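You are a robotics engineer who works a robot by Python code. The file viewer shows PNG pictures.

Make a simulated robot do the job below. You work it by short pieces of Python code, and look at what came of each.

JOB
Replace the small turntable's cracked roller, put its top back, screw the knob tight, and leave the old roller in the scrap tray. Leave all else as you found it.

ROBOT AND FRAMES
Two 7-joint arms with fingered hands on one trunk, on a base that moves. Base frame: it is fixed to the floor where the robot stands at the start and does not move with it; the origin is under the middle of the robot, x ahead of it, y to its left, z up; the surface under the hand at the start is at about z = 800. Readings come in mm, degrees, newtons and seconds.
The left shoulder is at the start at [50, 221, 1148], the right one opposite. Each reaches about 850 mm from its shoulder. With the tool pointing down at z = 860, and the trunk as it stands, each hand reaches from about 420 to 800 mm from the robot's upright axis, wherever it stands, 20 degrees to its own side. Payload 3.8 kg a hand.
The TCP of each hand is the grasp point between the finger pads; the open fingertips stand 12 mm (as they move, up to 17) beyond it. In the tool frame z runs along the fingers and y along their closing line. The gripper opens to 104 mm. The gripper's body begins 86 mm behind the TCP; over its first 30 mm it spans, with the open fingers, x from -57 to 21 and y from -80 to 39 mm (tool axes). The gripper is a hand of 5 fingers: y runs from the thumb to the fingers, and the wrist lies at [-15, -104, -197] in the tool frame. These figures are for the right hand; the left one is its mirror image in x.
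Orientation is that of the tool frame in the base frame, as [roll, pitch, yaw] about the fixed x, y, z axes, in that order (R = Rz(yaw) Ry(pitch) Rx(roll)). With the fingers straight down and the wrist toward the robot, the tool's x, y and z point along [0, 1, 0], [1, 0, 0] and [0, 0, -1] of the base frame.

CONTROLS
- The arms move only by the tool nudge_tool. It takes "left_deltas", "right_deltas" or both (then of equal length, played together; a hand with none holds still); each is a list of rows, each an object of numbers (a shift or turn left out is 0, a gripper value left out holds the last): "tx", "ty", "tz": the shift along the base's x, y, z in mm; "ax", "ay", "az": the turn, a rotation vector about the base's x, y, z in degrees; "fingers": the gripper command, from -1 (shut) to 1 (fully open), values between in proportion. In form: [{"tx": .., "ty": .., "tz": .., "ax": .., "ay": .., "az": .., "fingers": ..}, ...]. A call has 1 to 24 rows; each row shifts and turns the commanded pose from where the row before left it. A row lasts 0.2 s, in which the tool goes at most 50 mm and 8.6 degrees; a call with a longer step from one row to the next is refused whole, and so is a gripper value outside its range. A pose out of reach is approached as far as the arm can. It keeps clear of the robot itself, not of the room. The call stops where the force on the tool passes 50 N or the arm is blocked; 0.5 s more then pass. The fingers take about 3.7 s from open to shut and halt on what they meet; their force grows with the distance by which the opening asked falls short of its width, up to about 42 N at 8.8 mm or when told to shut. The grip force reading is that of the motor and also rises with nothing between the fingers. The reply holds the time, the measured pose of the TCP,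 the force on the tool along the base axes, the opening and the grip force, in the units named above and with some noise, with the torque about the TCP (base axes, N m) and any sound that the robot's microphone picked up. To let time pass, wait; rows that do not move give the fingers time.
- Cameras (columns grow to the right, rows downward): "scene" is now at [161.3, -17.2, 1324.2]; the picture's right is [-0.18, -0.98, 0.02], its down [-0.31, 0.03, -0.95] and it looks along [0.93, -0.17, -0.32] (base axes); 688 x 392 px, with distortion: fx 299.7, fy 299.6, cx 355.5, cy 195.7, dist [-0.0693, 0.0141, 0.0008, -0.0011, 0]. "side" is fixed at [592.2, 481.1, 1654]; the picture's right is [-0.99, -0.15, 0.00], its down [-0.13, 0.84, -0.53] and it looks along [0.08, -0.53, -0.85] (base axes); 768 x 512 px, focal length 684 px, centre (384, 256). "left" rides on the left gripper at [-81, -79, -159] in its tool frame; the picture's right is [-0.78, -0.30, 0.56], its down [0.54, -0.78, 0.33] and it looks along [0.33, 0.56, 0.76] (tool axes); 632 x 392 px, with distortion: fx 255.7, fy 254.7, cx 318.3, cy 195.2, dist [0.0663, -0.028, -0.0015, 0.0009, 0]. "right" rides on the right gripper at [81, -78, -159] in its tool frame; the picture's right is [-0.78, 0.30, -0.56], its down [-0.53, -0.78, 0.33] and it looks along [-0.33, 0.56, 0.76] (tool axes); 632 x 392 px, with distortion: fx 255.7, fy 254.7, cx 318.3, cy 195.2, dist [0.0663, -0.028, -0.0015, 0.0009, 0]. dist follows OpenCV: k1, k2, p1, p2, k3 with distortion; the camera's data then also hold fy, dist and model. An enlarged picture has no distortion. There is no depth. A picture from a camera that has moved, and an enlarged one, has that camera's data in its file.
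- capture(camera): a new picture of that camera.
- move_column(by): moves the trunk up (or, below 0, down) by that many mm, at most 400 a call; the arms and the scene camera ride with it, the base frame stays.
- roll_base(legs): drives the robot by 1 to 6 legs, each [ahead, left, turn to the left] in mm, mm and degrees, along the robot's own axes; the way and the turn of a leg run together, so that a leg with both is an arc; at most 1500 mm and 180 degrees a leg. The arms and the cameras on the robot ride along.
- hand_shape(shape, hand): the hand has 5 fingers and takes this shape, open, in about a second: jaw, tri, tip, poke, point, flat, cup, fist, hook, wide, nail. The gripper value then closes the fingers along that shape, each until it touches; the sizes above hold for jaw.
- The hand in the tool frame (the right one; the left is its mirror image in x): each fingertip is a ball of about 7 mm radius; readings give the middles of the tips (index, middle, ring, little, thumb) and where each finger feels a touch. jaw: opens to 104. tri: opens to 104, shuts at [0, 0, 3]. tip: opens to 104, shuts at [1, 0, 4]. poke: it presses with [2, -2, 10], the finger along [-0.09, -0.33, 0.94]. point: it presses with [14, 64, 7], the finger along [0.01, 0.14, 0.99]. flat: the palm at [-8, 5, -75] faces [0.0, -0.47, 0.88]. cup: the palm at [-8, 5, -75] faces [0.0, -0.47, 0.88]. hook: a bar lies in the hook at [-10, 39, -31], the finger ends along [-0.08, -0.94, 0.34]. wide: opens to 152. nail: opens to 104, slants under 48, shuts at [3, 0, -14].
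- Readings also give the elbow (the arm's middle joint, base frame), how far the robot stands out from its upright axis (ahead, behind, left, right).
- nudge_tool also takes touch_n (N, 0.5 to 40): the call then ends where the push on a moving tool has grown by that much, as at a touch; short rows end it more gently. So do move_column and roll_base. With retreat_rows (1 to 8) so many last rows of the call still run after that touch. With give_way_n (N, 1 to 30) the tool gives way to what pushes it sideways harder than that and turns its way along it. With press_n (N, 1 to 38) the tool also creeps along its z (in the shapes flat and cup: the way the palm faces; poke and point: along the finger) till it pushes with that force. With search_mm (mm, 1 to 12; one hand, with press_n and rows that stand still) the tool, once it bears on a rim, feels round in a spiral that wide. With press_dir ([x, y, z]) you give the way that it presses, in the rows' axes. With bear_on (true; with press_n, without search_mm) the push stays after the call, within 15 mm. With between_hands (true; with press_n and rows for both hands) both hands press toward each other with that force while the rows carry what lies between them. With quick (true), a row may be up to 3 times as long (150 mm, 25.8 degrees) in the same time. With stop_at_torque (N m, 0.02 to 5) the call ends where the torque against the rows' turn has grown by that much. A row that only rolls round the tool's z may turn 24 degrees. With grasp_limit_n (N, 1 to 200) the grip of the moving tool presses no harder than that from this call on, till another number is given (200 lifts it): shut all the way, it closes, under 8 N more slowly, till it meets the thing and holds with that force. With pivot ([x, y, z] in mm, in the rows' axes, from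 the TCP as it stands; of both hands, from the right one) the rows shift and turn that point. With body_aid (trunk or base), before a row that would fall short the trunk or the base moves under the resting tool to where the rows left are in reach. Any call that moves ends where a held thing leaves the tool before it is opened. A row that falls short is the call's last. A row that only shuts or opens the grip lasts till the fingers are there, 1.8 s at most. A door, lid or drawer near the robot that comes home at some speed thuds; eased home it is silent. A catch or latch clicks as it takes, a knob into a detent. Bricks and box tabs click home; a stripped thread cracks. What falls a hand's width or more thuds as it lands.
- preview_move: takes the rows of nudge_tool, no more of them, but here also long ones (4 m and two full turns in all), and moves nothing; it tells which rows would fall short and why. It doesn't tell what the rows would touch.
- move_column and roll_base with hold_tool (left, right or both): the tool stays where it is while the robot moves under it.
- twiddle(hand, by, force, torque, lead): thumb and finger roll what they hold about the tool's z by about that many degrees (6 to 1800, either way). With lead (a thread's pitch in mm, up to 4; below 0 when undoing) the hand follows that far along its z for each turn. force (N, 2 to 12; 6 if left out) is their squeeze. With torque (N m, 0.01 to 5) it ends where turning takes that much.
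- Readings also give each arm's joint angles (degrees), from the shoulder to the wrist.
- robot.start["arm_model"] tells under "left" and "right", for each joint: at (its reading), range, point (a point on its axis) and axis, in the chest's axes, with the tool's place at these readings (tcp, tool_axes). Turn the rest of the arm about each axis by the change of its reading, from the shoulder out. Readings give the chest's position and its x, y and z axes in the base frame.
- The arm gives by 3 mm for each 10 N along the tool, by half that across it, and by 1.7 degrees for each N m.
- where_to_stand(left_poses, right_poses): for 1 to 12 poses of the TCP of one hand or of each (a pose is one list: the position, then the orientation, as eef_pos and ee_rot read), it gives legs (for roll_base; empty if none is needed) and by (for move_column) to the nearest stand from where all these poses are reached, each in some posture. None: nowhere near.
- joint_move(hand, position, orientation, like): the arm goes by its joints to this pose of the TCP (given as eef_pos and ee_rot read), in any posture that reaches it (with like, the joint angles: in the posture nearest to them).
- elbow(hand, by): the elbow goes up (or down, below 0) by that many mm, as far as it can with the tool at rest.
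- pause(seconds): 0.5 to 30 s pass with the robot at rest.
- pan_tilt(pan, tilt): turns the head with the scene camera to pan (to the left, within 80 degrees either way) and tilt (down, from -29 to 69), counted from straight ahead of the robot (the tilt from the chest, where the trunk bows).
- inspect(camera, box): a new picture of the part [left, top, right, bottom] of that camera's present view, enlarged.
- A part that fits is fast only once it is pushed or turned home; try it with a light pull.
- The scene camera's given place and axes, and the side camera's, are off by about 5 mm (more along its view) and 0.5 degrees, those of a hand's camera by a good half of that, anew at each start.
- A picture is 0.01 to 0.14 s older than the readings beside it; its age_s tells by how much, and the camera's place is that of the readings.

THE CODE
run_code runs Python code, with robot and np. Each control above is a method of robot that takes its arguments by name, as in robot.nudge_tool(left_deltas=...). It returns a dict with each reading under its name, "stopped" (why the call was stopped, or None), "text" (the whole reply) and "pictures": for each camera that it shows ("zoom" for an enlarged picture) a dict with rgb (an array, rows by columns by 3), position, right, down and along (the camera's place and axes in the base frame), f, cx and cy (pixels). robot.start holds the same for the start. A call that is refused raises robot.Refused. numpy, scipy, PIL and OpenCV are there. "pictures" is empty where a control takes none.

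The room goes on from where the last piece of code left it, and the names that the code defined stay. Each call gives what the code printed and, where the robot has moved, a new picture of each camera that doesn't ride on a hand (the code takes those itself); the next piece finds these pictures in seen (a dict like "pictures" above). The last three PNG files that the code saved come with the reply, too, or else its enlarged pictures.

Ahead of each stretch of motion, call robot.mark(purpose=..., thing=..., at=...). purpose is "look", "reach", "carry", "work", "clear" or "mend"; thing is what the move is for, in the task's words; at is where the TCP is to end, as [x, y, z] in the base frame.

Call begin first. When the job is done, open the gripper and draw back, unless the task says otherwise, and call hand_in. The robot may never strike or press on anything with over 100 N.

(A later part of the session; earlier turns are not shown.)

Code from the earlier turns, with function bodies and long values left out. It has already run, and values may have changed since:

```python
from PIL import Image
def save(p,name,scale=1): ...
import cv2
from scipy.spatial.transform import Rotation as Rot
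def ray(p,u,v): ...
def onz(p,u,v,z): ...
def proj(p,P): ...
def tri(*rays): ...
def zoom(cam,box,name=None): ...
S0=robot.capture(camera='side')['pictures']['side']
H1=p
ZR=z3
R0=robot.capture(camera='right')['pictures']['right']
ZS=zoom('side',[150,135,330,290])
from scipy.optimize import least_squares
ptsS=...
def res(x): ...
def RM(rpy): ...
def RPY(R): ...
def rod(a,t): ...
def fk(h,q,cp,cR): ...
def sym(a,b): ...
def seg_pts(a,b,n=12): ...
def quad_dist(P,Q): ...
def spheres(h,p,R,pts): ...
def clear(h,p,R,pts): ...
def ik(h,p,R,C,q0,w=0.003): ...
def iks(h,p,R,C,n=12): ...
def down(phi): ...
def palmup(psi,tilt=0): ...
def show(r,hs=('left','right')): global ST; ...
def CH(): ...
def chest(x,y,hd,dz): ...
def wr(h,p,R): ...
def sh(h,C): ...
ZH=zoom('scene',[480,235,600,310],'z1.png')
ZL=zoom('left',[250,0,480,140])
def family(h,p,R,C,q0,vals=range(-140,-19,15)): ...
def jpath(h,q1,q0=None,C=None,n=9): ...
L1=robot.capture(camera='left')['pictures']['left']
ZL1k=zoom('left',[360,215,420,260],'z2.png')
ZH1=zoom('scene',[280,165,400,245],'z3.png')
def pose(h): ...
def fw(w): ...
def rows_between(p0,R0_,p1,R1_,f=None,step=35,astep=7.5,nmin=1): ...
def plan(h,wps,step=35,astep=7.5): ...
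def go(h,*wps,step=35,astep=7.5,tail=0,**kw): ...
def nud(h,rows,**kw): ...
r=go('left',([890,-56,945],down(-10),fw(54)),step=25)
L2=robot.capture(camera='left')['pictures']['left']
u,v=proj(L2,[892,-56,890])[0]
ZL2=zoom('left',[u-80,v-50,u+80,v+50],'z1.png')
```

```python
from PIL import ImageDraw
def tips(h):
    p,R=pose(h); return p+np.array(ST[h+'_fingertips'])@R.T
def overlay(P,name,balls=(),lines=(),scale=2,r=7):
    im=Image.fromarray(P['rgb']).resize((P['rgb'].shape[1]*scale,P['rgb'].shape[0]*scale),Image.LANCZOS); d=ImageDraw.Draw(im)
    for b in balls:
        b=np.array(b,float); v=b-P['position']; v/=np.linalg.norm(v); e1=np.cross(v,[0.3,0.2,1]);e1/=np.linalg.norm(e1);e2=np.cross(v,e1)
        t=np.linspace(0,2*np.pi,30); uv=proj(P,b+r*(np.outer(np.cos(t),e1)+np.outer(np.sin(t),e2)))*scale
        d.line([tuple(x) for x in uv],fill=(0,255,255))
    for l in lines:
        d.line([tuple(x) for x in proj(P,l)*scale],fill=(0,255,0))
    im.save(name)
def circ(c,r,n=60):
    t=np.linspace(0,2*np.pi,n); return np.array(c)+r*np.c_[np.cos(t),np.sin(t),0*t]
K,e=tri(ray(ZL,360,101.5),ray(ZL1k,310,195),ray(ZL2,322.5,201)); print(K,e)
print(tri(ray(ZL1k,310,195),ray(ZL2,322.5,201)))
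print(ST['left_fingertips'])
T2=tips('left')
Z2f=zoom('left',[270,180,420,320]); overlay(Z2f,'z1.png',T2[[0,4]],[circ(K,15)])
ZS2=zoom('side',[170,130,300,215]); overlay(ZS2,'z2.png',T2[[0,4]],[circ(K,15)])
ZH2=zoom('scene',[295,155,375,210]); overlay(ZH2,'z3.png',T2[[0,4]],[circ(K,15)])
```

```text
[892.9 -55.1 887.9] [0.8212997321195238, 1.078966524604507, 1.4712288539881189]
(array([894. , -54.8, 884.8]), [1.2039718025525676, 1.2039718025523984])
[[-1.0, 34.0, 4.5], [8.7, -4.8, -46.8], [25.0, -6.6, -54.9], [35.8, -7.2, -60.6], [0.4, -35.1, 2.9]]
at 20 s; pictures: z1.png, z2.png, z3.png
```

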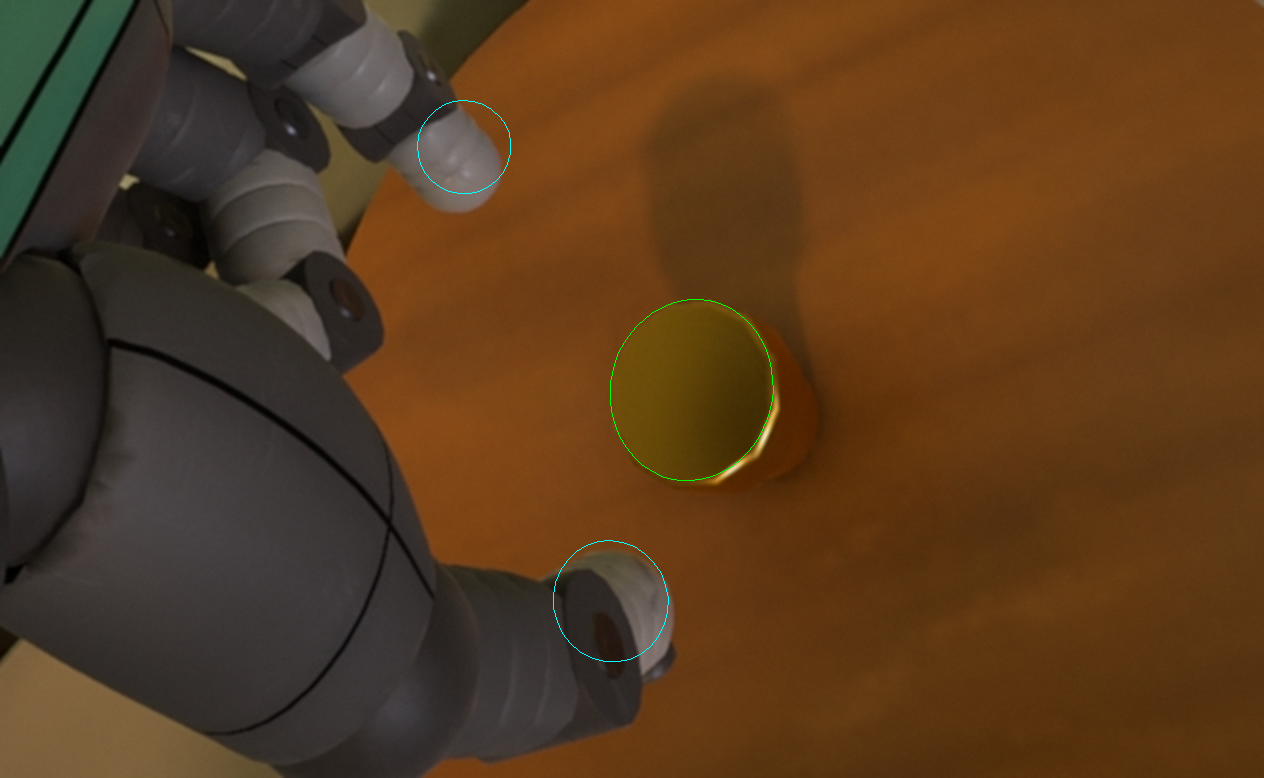

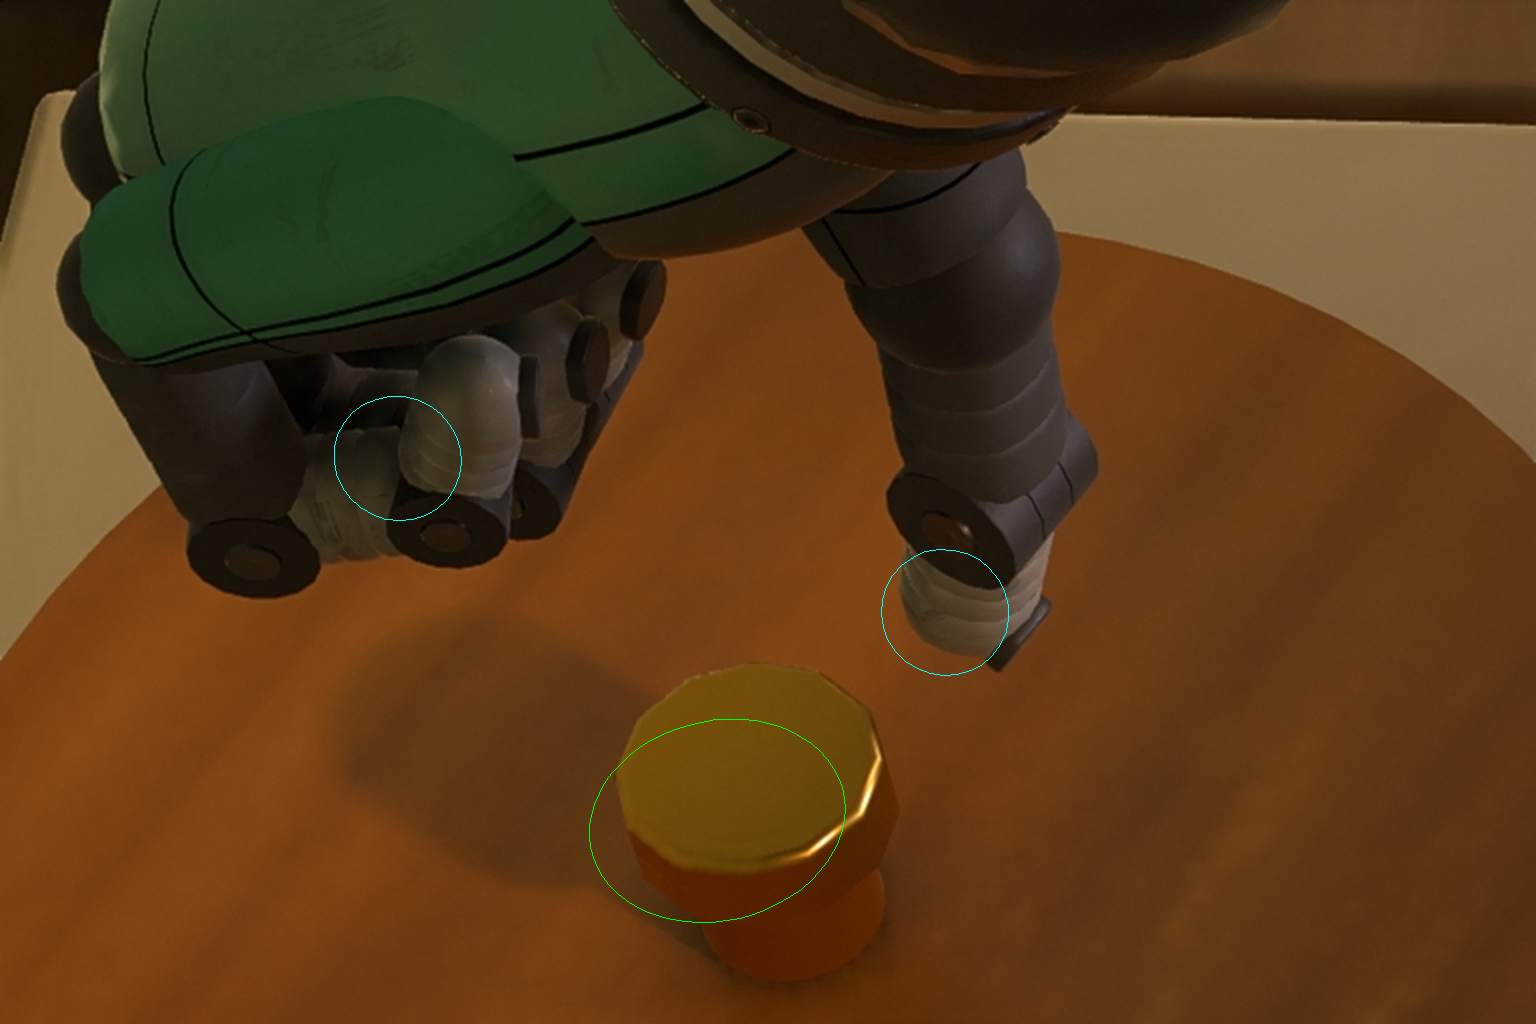

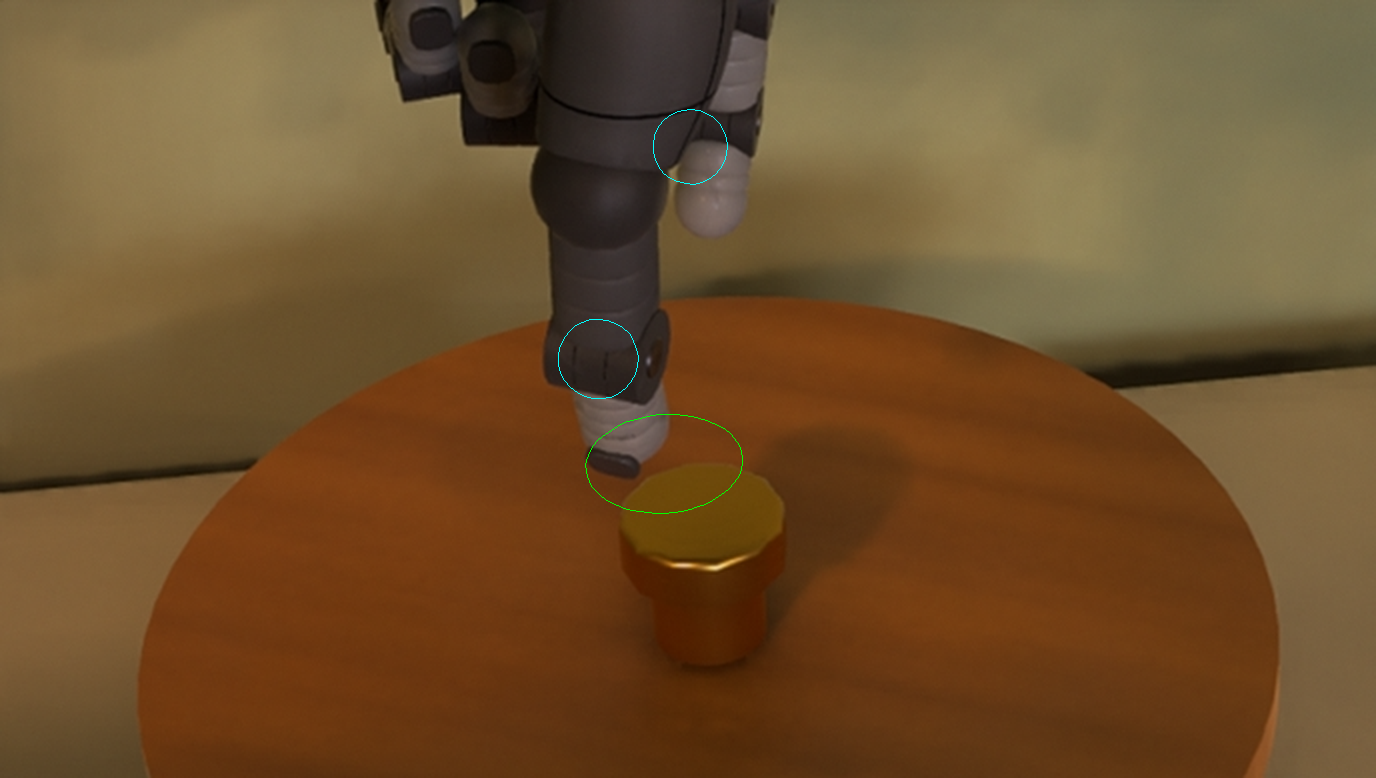

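```python
CAMS=['left','right','scene','side']
CAL={c:np.zeros(6) for c in CAMS}
def cal(P,c,x=None):
    x=CAL[c] if x is None else x
    A=np.c_[P['right'],P['down'],P['along']]; B=A@Rot.from_rotvec(x[3:],degrees=True).as_matrix()
    Q=dict(P); Q['position']=np.array(P['position'])+A@x[:3]; Q['right'],Q['down'],Q['along']=B.T; return Q
KN=[('left',Z2f,(229,84),T2[0],.8),('left',Z2f,(307.5,304),T2[4],1),('side',ZS2,(484,295),T2[4],1),('scene',ZH2,(355.5,101),T2[0],.8),('scene',ZH2,(311.5,212),T2[4],1)]
UN={'knob':[('left',ZL,(360,101.5),1),('left',ZL1k,(310,195),.6),('left',ZL2,(322.5,201),.5),('side',ZS2,(375,383.5),.5),('scene',ZH2,(351.5,258),.7),('scene',ZH,(340.5,137),1.5)],
 'tc':[('right',ZR,(598,172),1.5),('side',ZS,(163,7),1.5),('left',L1,(420,133.5),2),('left',L2,(412,98),2),('scene',ZH,(622,184),2),('scene',ZH1,(585,76),2)],
 'salmon':[('right',ZR,(173,239),1),('side',S0,(397.5,189.5),1.5)],
 'block':[('right',ZR,(179,331),1),('side',S0,(377.5,212),1.5),('left',L1,(539,348),1.5)],
 'foot':[('right',R0,(172.5,149),1.5),('side',S0,(445,228),1.5)],
 'ctr':[('scene',H1,(653,229.5),2),('side',S0,(495.5,103),1.5)]}
def bundle():
    names=list(UN); X0=[tri(*[ray(P,*uv) for c,P,uv,s in UN[n]])[0] for n in names]
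    def f(x):
        cx={c:x[6*i:6*i+6] for i,c in enumerate(CAMS)}; o=[]
        for c in CAMS:
            sg=[2,2,2,.25,.25,.25] if c in('left','right') else [4,4,7,.45,.45,.45]; o+=list(cx[c]/sg)
        obs=list(KN)+[(c,P,uv,x[24+3*j:27+3*j],s) for j,n in enumerate(names) for c,P,uv,s in UN[n]]
        for c,P,uv,X,s in obs:
            oo,d=ray(cal(P,c,cx[c]),*uv); o+=list(np.cross(X-oo,d)/s)
        return np.array(o)
    s=least_squares(f,np.r_[np.zeros(24),np.ravel(X0)])
    for i,c in enumerate(CAMS): CAL[c]=s.x[6*i:6*i+6]; print(c,np.round(CAL[c],2).tolist())
    out={n:s.x[24+3*j:27+3*j] for j,n in enumerate(names)}; print(out); print(np.linalg.norm(s.fun[24:].reshape(-1,3),axis=1)); return out
B=bundle(); K=B['knob']
cS=cal(ZS,'side')
s=least_squares(lambda x:[np.hypot(*(onz(cS,*uv,x[0])[:2]-K[:2]))-x[1] for uv in ptsS],[860,110]); print('disc z,r',s.x,s.fun)
cH=cal(ZH1,'scene'); zt=s.x[0]
overlay(cH,'z1.png',[],[circ([*K[:2],zt],110),circ([*K[:2],zt-10],110),circ([*K[:2],800],95),circ([*K[:2],816],95),circ(K,16),circ(K-[0,0,10],16)])
```

```text
left [-0.58, -3.09, -2.49, -0.13, 0.27, 0.06]
right [-0.07, 0.18, 0.4, -0.06, -0.01, -0.02]
scene [-0.98, -3.82, 6.15, 0.52, -0.27, 0.15]
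side [-1.59, 0.15, 3.61, -0.17, -0.12, 0.14]
{'knob': array([892.2, -58.1, 889.7]), 'tc': array([1059.4, -224.7,  795.1]), 'salmon': array([ 668.3, -101.1,  889.9]), 'block': array([ 699. , -106.6,  820.2]), 'foot': array([ 595.3, -107.2,  800.9]), 'ctr': array([ 555.6, -111.8, 1063.9])}
[1.1 1.2 0.3 0.6 1.  0.3 1.6 1.3 0.2 0.2 0.5 0.2 0.5 0.4 1.  0.4 0.3 0.3
 0.4 0.2 0.8 0.9 0.2 0.2 0.2 0.1]
disc z,r [861.1 109.2] [-0.   1.1  1.   0.9  0.1 -0.6 -2.  -0.6  0.3 -0.3  0.5  1.1  1.1 -0.4
 -1.3 -0.8]
at 20 s; pictures: z1.png
```

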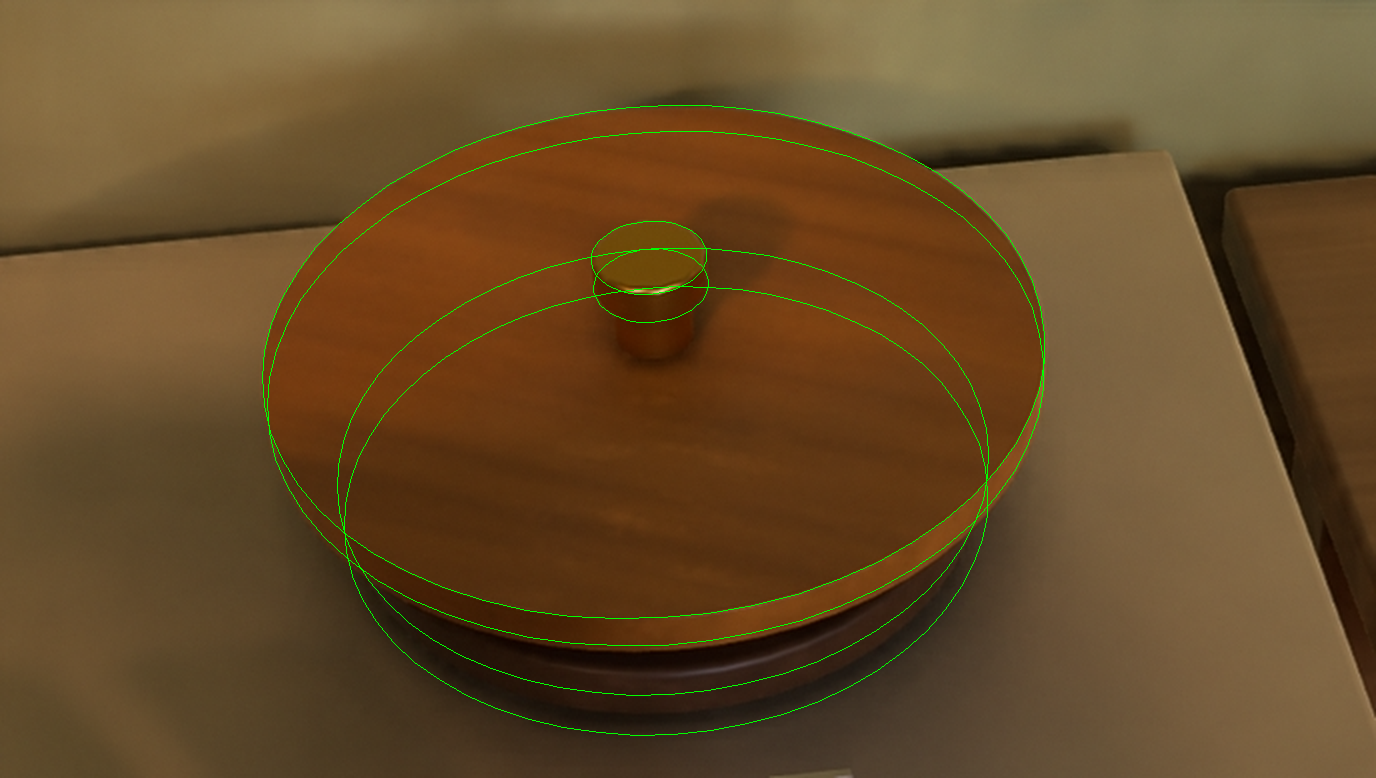

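```python
r=go('left',([K[0]+.3,K[1],889],down(-10),fw(44)),step=15)
print(tips('left')[[0,4]])
def lz(X,name=None,w=60,h='left'):
    P=robot.capture(camera=h)['pictures'][h]; u,v=proj(cal(P,h),X)[0]
    H,W=P['rgb'].shape[:2]; hh=w*H/W
    u=np.clip(u,w,W-w); v=np.clip(v,hh,H-hh)
    return zoom(h,[u-w,v-hh,u+w,v+hh],name)
Za=lz(K,'z1.png')
Sa=lz(K,'z2.png',w=90,h='side')
Ha=lz(K-[0,0,40],'z3.png',w=58,h='scene')
```

```text
t 20.9 stopped: None
left pos [894.1, -57.6, 888.9] rot [179.8, 0.3, 79.9] F [0.0, -0.3, 0.2] T [-0.02, -0.05, -0.01] w 41.7 gf 0.1
   q [82.9, 27.0, -106.1, 47.0, 72.8, -37.2, 41.2] elbow [521.6, 132.7, 1198.3] clear [ 75. 276. 174.]
   left joints allow a turn about the tool's z of : [10.0, -40.0]
   stops so far : 2
[[922.9 -62.3 884.9]
 [864.8 -52.8 885.4]]
at 21 s; pictures: scene, side, z1.png, z2.png, z3.png
```

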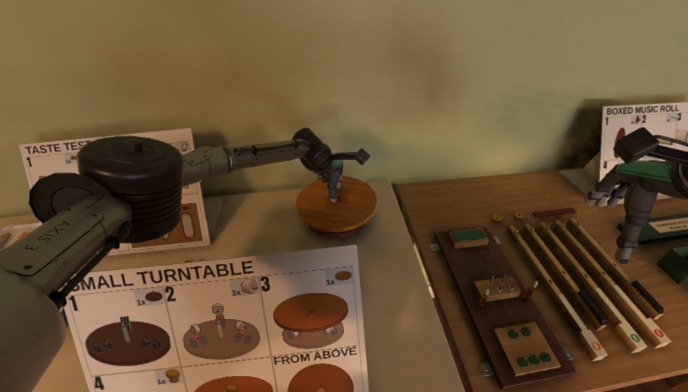

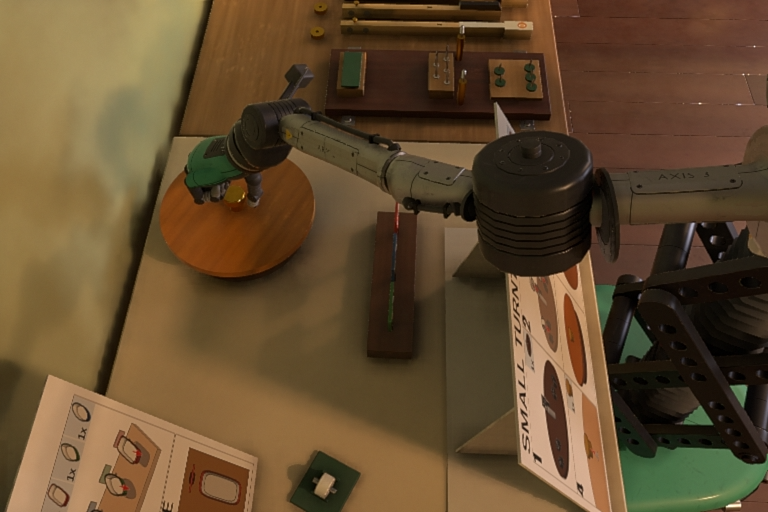

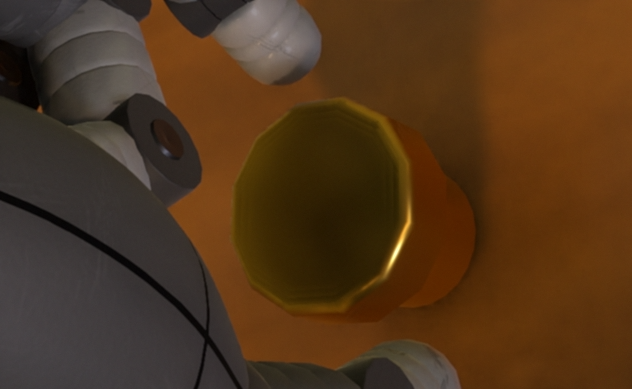

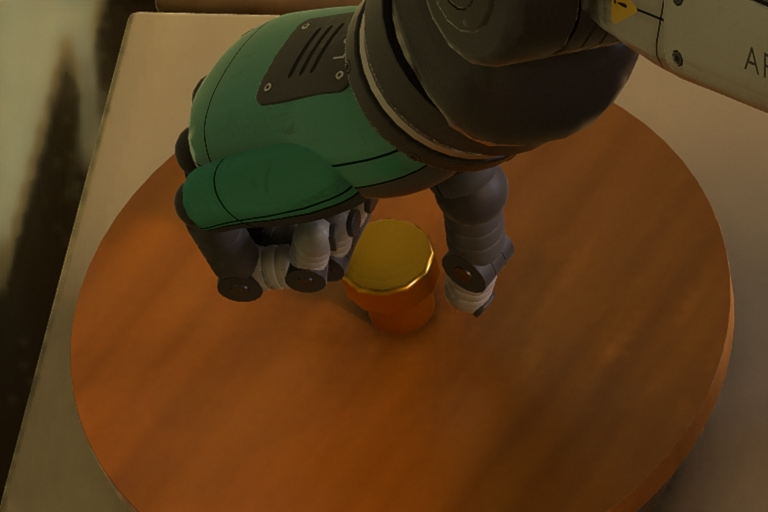

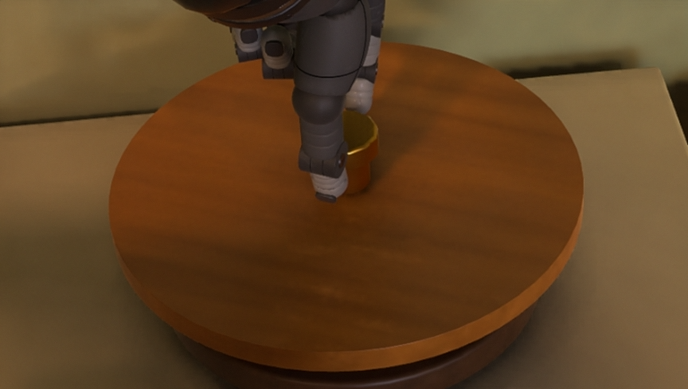

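```python
T3=tips('left')
KN+= [('left',Za,(283,47),T3[0],.8),('left',Za,(408,388),T3[4],1.2),('side',Sa,(467,287),T3[4],1),('scene',Ha,(358,100),T3[0],1),('scene',Ha,(331,183),T3[4],1)]
UN['knob']+=[('left',Za,(323,205.5),.5),('side',Sa,(390,256),.6)]
B=bundle(); K=B['knob']
d=K[:2]-T3[[0,4]].mean(0)[:2]; print(d)
```

```text
left [-1.36, -4.23, -3.59, -0.24, 0.27, 0.11]
right [-0.13, 0.12, 0.26, -0.04, -0.0, -0.01]
scene [-1.27, -4.18, 6.28, 0.53, -0.27, 0.15]
side [-1.38, 0.2, 2.19, -0.18, -0.15, 0.15]
{'knob': array([892.2, -57.8, 890.2]), 'tc': array([1060.1, -224.5,  795.1]), 'salmon': array([ 668.4, -100.9,  890. ]), 'block': array([ 698.9, -106.3,  820.5]), 'foot': array([ 595.4, -107. ,  800.8]), 'ctr': array([ 555.5, -111.3, 1064.4])}
[1.7 1.1 0.6 1.2 0.5 2.5 0.7 0.2 0.8 1.3 0.4 1.9 0.3 0.8 0.3 0.5 1.1 1.4
 0.1 0.5 0.4 1.  0.4 0.4 0.3 0.4 0.2 0.6 0.7 0.2 0.2 0.1 0.1]
[-1.7 -0.3]
at 21 s; pictures: none, as the robot has not moved
```

```python
robot.mark(purpose='work',thing='knob',at=[892,-58,892])
r=nud('left',[{'tx':-1.5,'ty':-0.2,'fingers':fw(37)}])
r=robot.twiddle(hand='left',by=-360,force=9,lead=-1.5); show(r,['left']); print(r['text'][-600:])
Zb=lz(K,'z1.png')
Sb=lz(K,'z2.png',w=90,h='side')
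Hb=lz(K-[0,0,40],'z3.png',w=58,h='scene')
```

```text
t 21.7 stopped: None
left pos [892.8, -57.8, 888.8] rot [179.7, 0.3, 79.9] F [-0.2, 0.2, 0.1] T [-0.02, 0.01, 0.03] w 34.6 gf 0.1
   q [83.0, 27.1, -106.2, 47.4, 72.4, -37.2, 41.8] elbow [521.6, 132.7, 1198.3] clear [ 76. 277. 174.]
   left joints allow a turn about the tool's z of : [10.0, -40.0]
   stops so far : 2
t 23.7 stopped: the wrist has no room to roll
left pos [892.8, -57.8, 887.8] rot [179.8, 0.3, 79.9] F [-0.8, -0.8, 0.7] T [-0.02, -0.04, 0.0] w 26.1 gf 8.8
   q [82.9, 27.1, -106.2, 47.4, 72.4, -37.2, 41.7] elbow [521.6, 132.7, 1198.3] clear [ 75. 277. 173.]
   left_mean force : [-1.04, 0.69, 0.04]
   left_touch : [[-1.6, 15.7, 4.2], None, None, None, [-0.2, -15.9, 4.1]]
   right_mean force : [0.15, 0.01, 0.15]
   stops so far : 2
   fingers rolled : 0.0
   strokes : 0
_fingertips: [[5.5, 58.6, 3.0], [-10.5, 59.4, 3.9], [-27.5, 58.7, -0.1], [-42.4, 56.9, -19.1], [0.7, -59.2, 1.8]]
right_joint angles: [58.0, 64.8, -46.3, 117.8, -123.6, 80.4, -135.2]
right_elbow: [174.0, -606.7, 1186.3]
trunk travel left (down, up): [-326.0, 131.0]
robot x, y, heading: [158.6, -111.0, -15.8]
stands out: [743.0, 353.0, 398.0, 553.0]
chest position: [139.9, -101.5, 1255.0]
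chest axes: [[0.9617, -0.2702, -0.0466], [0.2705, 0.9627, -0.0001], [0.0448, -0.0125, 0.9989]]
head pan, tilt: [14.9, 37.9]
stops so far: 2
fingers rolled: 0.0
strokes: 0
stopped: the wrist has no room to roll
at 24 s; pictures: scene, side, z1.png, z2.png, z3.png
```

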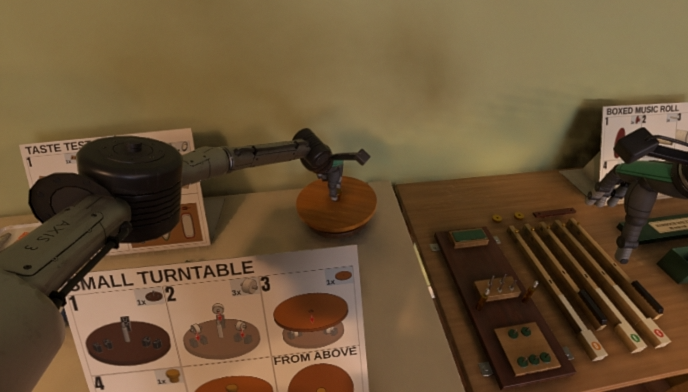

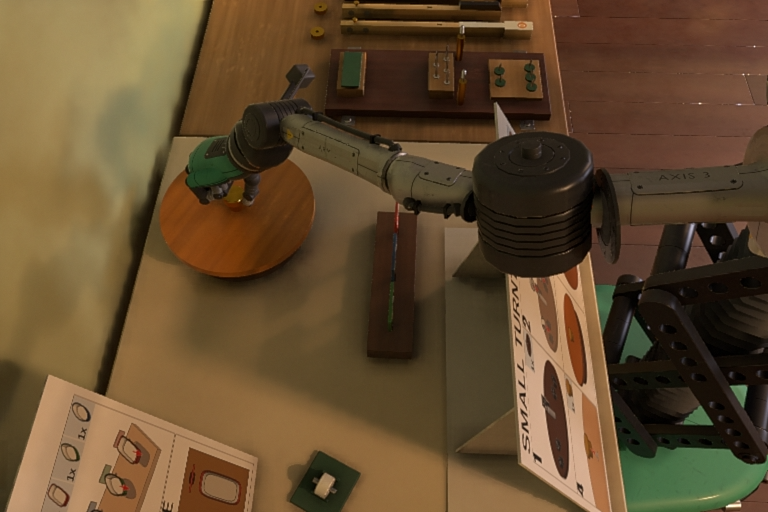

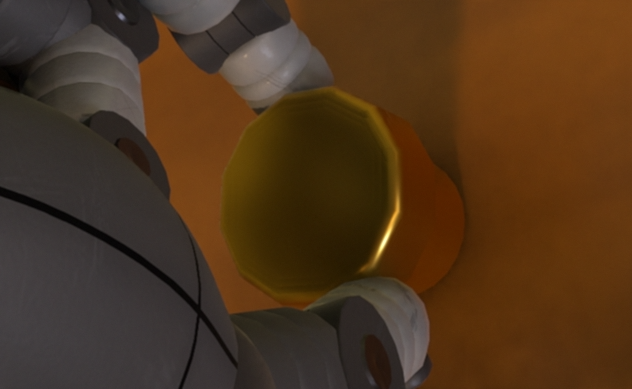

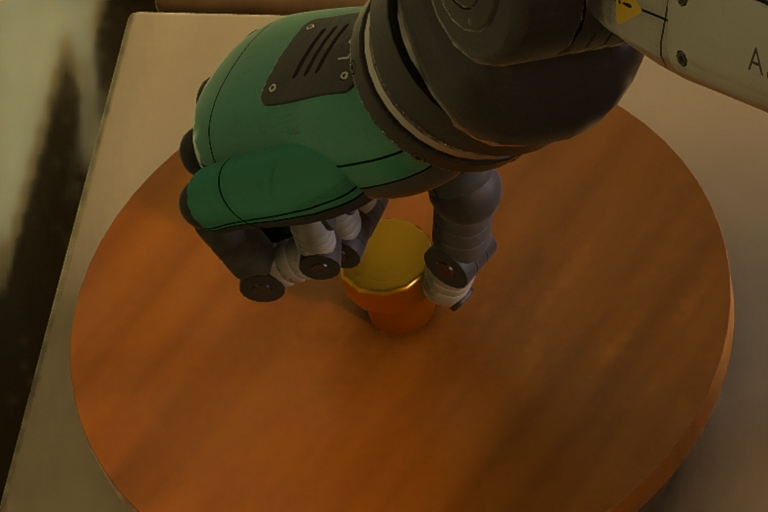

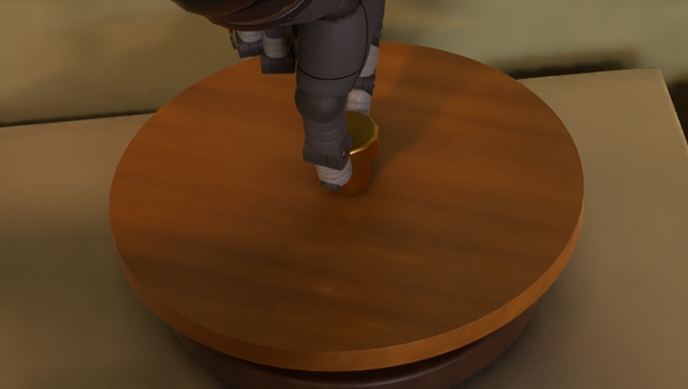

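```python
robot.mark(purpose='reach',thing='knob',at=[892,-58,889])
r=nud('left',[{'fingers':fw(46)}])
r=robot.roll_base(legs=[[0,0,-20]],hold_tool='left'); show(r); print(r['robot x, y, heading'],sh('left',CH()))
```

```text
t 25.1 stopped: None
left pos [893.0, -58.1, 888.0] rot [179.7, 0.3, 79.9] F [0.9, 0.2, 0.2] T [0.0, -0.01, 0.0] w 46.6 gf 0.0
   q [83.0, 27.0, -106.1, 47.3, 72.5, -37.2, 41.7] elbow [521.6, 132.7, 1198.3] clear [ 75. 278. 175.]
   left_mean force : [-0.56, 0.06, -0.3]
   right_mean force : [0.26, 0.2, 0.02]
   left joints allow a turn about the tool's z of : [10.0, -40.0]
   stops so far : 2
t 29.8 stopped: stopped in leg 1: the robot was blocked (the scanner: something stands in the base's way); the commanded pose is now the measured one
left pos [892.3, -60.9, 887.7] rot [179.6, 0.3, 80.3] F [-0.1, -0.2, 0.4] T [0.0, 0.01, 0.0] w 46.8 gf 0.0
   q [85.6, 53.1, -109.1, 69.7, 60.3, -38.7, 58.4] elbow [559.1, 168.5, 1218.6] clear [101. 279. 173.]
right pos [463.4, -570.2, 1081.1] rot [-179.8, 0.0, 60.4] F [1.0, 0.0, -0.5] T [-0.02, -0.01, -0.01] w 103.8 gf 0.2
   q [57.9, 64.8, -46.3, 117.8, -123.6, 80.3, -135.2] elbow [54.7, -597.3, 1188.8] clear [370. 875. 520.]
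   stops so far : 3
   stopped in leg 1 : the robot was blocked (the scanner: something stands in the base's way); the commanded pose is now the measured one
[157.1, -105.9, -29.7] [ 284.4   74.8 1253. ]
at 30 s; pictures: scene, side
```

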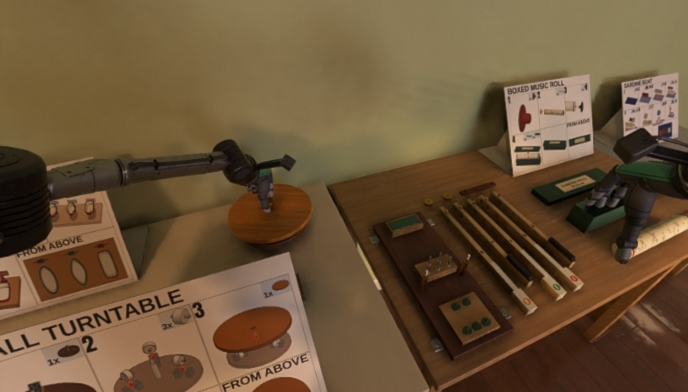

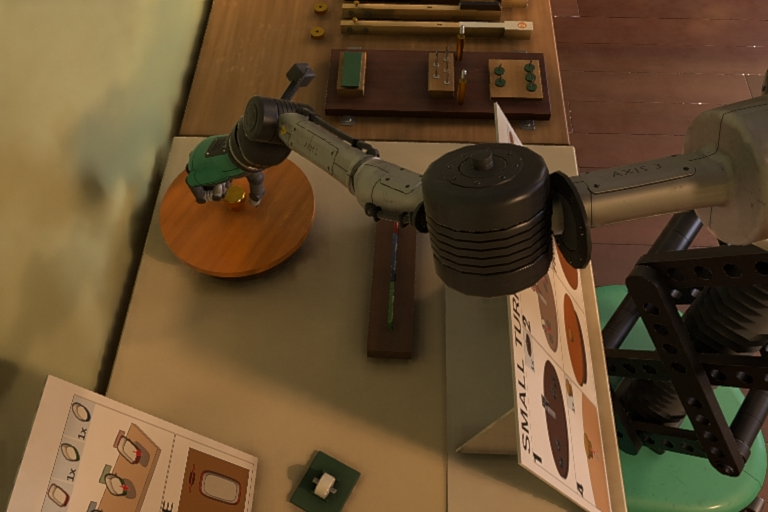

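```python
robot.mark(purpose='work',thing='knob',at=[892,-58,890])
r=go('left',([892.5,-58.0,888.6],down(-10),fw(38)))
r=robot.twiddle(hand='left',by=-360,force=10,lead=-1.5); show(r,['left'])
Zb=lz(K,'z1.png')
Sb=lz(K,'z2.png',w=90,h='side')
Hb=lz(K-[0,0,40],'z3.png',w=62,h='scene')
```

```text
t 30.5 stopped: None
left pos [892.7, -57.7, 889.4] rot [-179.9, 0.2, 79.7] F [-0.6, -0.1, -0.9] T [0.0, -0.04, -0.01] w 35.0 gf 0.1
   q [85.7, 53.3, -109.0, 69.3, 61.8, -38.7, 56.3] elbow [562.2, 173.2, 1218.9] clear [101. 276. 174.]
   left_touch : [None, None, None, None, [0.0, -16.0, 2.6]]
   left joints allow a turn about the tool's z of : [20.0, -80.0]
   stops so far : 3
t 93.0 stopped: None
left pos [873.7, -69.6, 890.2] rot [179.9, -7.5, 133.5] F [0.2, 0.0, -0.8] T [0.02, -0.02, 0.02] w 65.1 gf 0.0
   q [69.1, 30.5, -73.3, 48.0, 35.0, -87.3, 91.1] elbow [562.3, 61.6, 1155.8] clear [ 35. 299. 166.]
   left_mean force : [-0.8, 0.98, 0.61]
   right_mean force : [-0.16, 0.05, 0.07]
   stops so far : 3
   fingers rolled : -260.0
   strokes : 6
at 93 s; pictures: scene, side, z1.png, z2.png, z3.png
```

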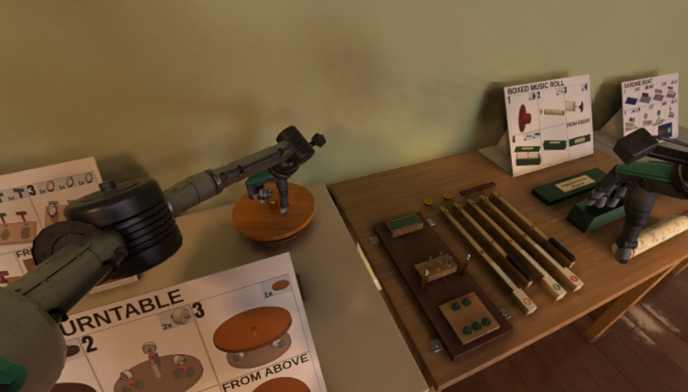

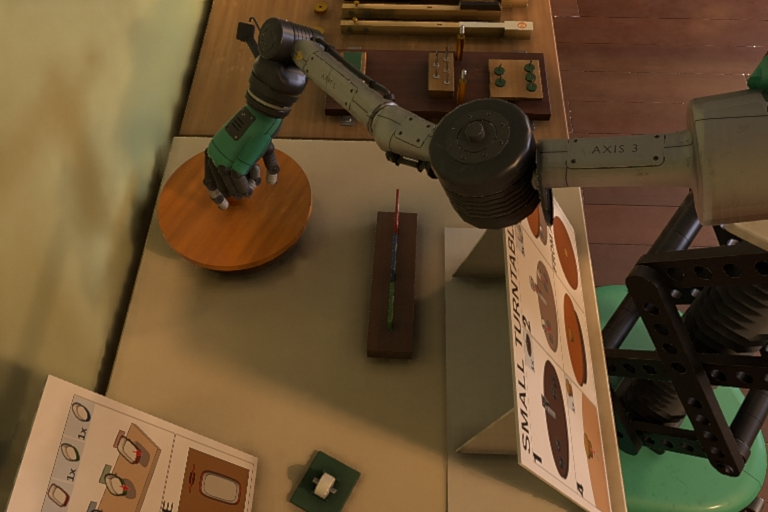

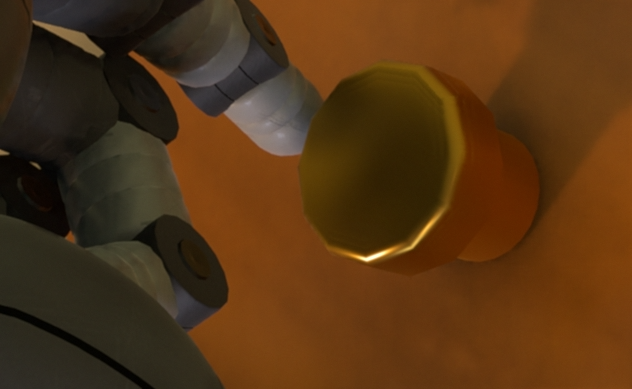

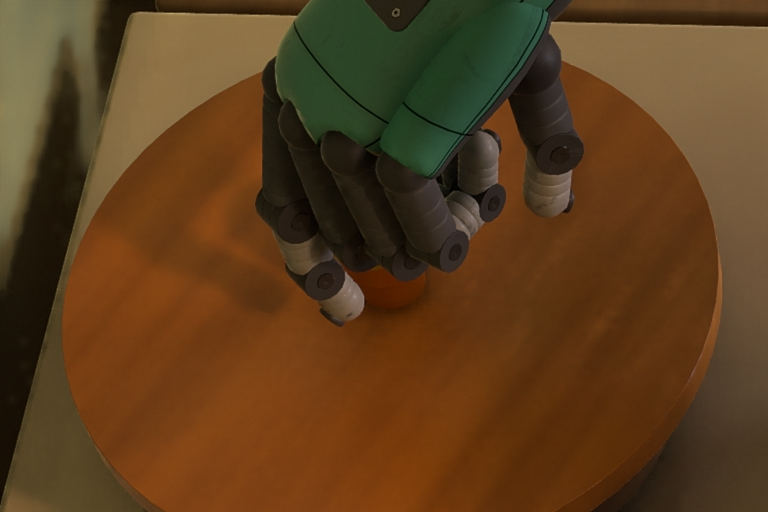

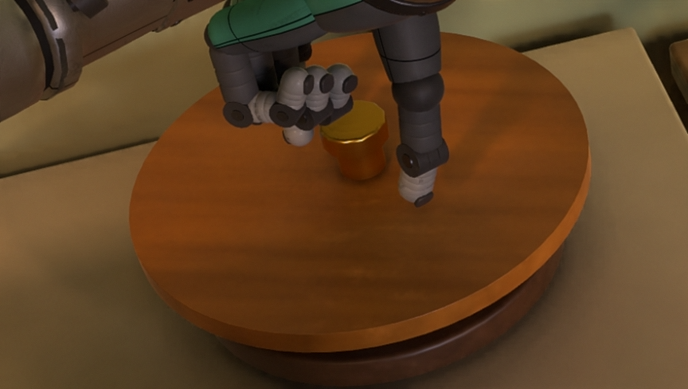

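```python
print(ST['text'])
K2,e=tri(ray(cal(Zb,'left'),381,162),ray(cal(Hb,'scene'),353,122)); print(K2,e)
def fitdisc(P,pts,z):
    s=least_squares(lambda x:[np.hypot(*(onz(P,*uv,z)[:2]-x[:2]))-x[2] for uv in pts],[890,-60,110]); return s.x
def rect(P,c,z,half=120,res=2.5):
    n=int(2*half*res); g=(np.arange(n)-n/2+.5)/res
    X=c[0]-g[:,None]+0*g[None,:]; Y=c[1]-g[None,:]+0*g[:,None]
    uv=proj(P,np.c_[X.ravel(),Y.ravel(),np.full(X.size,z)]).reshape(n,n,2).astype(np.float32)
    return cv2.remap(P['rgb'],uv[...,0]-.5,uv[...,1]-.5,cv2.INTER_CUBIC)
Sc=zoom('side',[150,135,330,290])
Lc=robot.capture(camera='left')['pictures']['left']
def enh(a):
    g=cv2.cvtColor(a,cv2.COLOR_RGB2GRAY).astype(np.float32); g=cv2.GaussianBlur(g,(0,0),1.5)/(cv2.GaussianBlur(g,(0,0),18)+1)
    return np.clip((g-1)*900+128,0,255).astype(np.uint8)
a=rect(cal(ZS,'side'),K,861); b=rect(cal(Sc,'side'),K2,861)
Image.fromarray(np.hstack([enh(a),enh(b)])).save('z1.png')
Hc=lz(K2-[0,0,45],'z2.png',w=65,h='scene')
S1=robot.capture(camera='side')['pictures']['side']
Image.fromarray(np.abs(S1['rgb'].astype(int)-S0['rgb']).clip(0,85).astype(np.uint8)*3).save('z3.png')
```

```text
clock: 93.0
left_eef_pos: [873.7, -69.6, 890.2]
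left_ee_rot: [179.9, -7.5, 133.5]
left_wrist_force: [0.2, 0.0, -0.8]
left_mean force: [-0.8, 0.98, 0.61]
left_ft_torque: [0.02, -0.02, 0.02]
left_grip_width: 65.1
left_gripper_force: 0.0
left_shape: tip
left_fingertips: [[0.1, 41.9, 4.7], [8.0, -2.9, -47.2], [25.1, -7.1, -56.9], [36.1, -7.5, -62.5], [-0.2, -36.4, 3.3]]
left_joint angles: [69.1, 30.5, -73.3, 48.0, 35.0, -87.3, 91.1]
left_elbow: [562.3, 61.6, 1155.8]
right_eef_pos: [463.5, -570.3, 1081.1]
right_ee_rot: [-179.8, 0.0, 60.4]
right_wrist_force: [0.5, -1.1, -0.2]
right_mean force: [-0.16, 0.05, 0.07]
right_ft_torque: [0.01, 0.02, -0.03]
right_grip_width: 103.8
right_gripper_force: 0.0
right_shape: jaw
right_fingertips: [[5.5, 58.6, 3.0], [-10.5, 59.4, 3.9], [-27.5, 58.7, -0.1], [-42.4, 56.9, -19.1], [0.7, -59.2, 1.8]]
right_joint angles: [57.9, 64.8, -46.3, 117.8, -123.6, 80.3, -135.2]
right_elbow: [54.7, -597.3, 1188.8]
trunk travel left (down, up): [-326.0, 130.0]
robot x, y, heading: [157.2, -105.9, -29.7]
stands out: [652.0, 337.0, 439.0, 553.0]
chest position: [140.8, -97.9, 1254.6]
chest axes: [[0.8689, -0.4928, -0.0463], [0.4933, 0.8698, 0.0], [0.0403, -0.0229, 0.9989]]
head pan, tilt: [14.9, 37.9]
stops so far: 3
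fingers rolled: -260.0
strokes: 6
[899.5 -67.6 889.6] [0.22463994465755963, 0.22463994465763074]
at 93 s; pictures: z1.png, z2.png, z3.png
```

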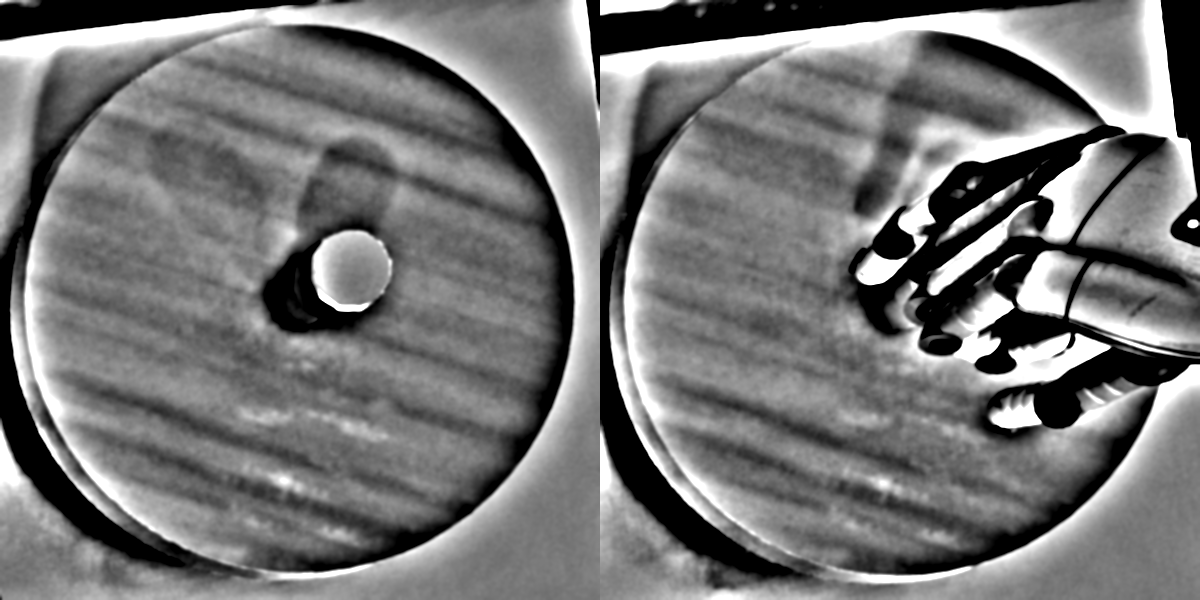

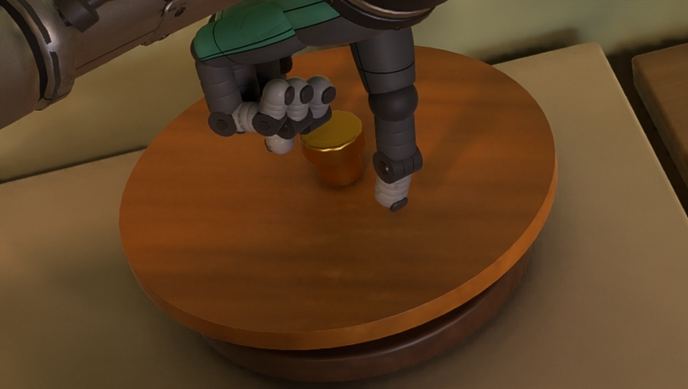

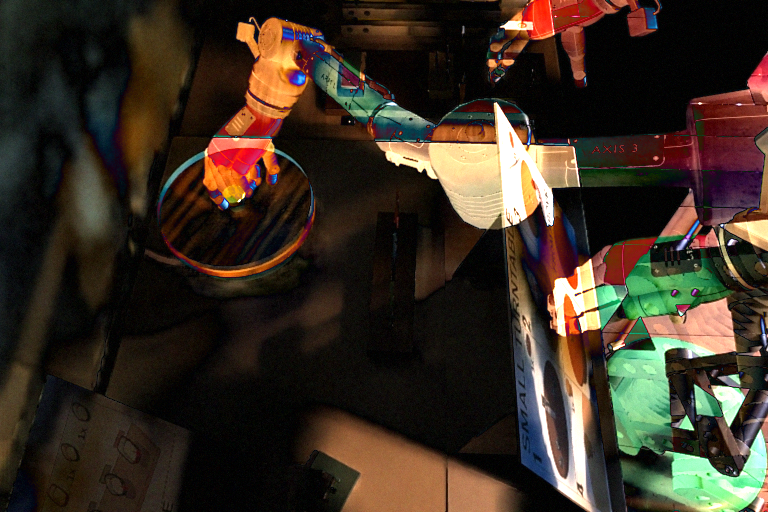

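```python
K=np.array([899.5,-67.6,890.])
robot.mark(purpose='mend',thing='knob',at=[899,-68,889])
p,R=pose('left')
wps=[(p+[0,0,25],R),([K[0]-6,K[1]+2,922],down(-10)),([K[0],K[1],922],down(-45))]
pv=robot.preview_move(left_deltas=plan('left',wps)); print(pv['text'])
pv2=robot.preview_move(left_deltas=plan('left',wps+[([K[0],K[1],888],down(-45)),([K[0],K[1],888],down(45))],step=200,astep=15)); print(pv2['text']); print(pv2.keys())
```

```text
every row is in reach
left fingertips at the last pose, as now bent (base frame): [[928.0, -95.0, 918.0], [904.0, -59.0, 969.0], [913.0, -45.0, 978.0], [920.0, -36.0, 984.0], [875.0, -42.0, 919.0]]
every row is in reach
left fingertips at the last pose, as now bent (base frame): [[927.0, -40.0, 884.0], [891.0, -63.0, 935.0], [877.0, -55.0, 944.0], [869.0, -48.0, 950.0], [874.0, -93.0, 885.0]]
dict_keys(['stopped', 'text', 'every row is in reach', 'left fingertips at the last pose, as now bent (base frame)', 'pictures'])
at 93 s; pictures: scene, side
```

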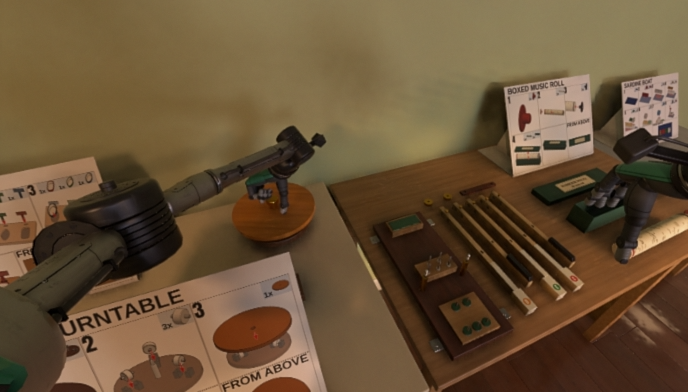

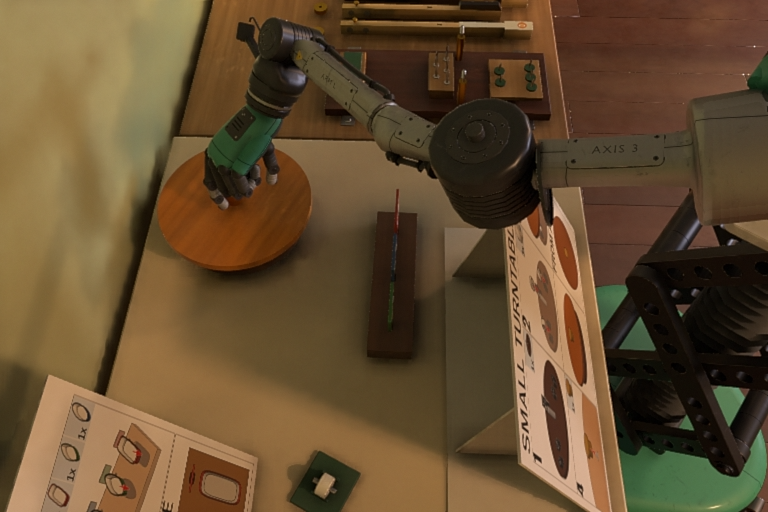

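```python
r=robot.elbow(hand='left',by=50); show(r,['left'])
p,R=pose('left')
r=go('left',(p+[0,0,25],R),([K[0]-6,K[1]+2,922],down(-10)),([K[0],K[1],922],down(-45)))
r=robot.hand_shape(shape='tri',hand='left'); show(r,['left']); print(r['left_fingertips'])
Zc=lz(K,'z1.png',w=70)
Sc=lz(K,'z2.png',w=70,h='side')
Hc=lz(K,'z3.png',w=58,h='scene')
```

```text
t 94.7 stopped: None
left pos [873.2, -69.7, 890.2] rot [179.9, -7.4, 133.5] F [0.1, -0.3, -0.4] T [-0.02, -0.02, -0.03] w 57.6 gf 0.1
   q [83.4, 30.5, -106.9, 48.1, 60.9, -79.1, 98.6] elbow [573.3, 51.9, 1202.9] clear [ 84. 299. 166.]
   stops so far : 3
t 97.9 stopped: None
left pos [899.1, -67.5, 921.8] rot [-179.8, 0.3, 45.0] F [-0.4, -0.5, -0.1] T [-0.02, 0.0, 0.0] w 57.4 gf 0.0
   q [80.5, 53.6, -95.0, 58.1, 102.5, -37.8, -17.2] elbow [560.9, 168.9, 1210.0] clear [ 91. 239. 194.]
   left joints allow a turn about the tool's z of : [30.0, -110.0]
   stops so far : 3
t 98.8 stopped: None
left pos [899.2, -67.5, 922.2] rot [-180.0, 0.1, 45.0] F [0.2, 0.0, -1.4] T [0.02, 0.03, 0.02] w 93.3 gf 0.0
   q [80.6, 53.7, -95.1, 58.2, 102.4, -37.8, -17.1] elbow [560.7, 170.8, 1211.1] clear [ 91. 239. 194.]
   stops so far : 3
[[-9.0, 58.3, 3.1], [9.1, 54.5, 3.2], [24.7, -7.1, -55.3], [36.1, -7.5, -62.5], [0.1, -59.1, 1.9]]
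at 100 s; pictures: scene, side, z1.png, z2.png, z3.png
```

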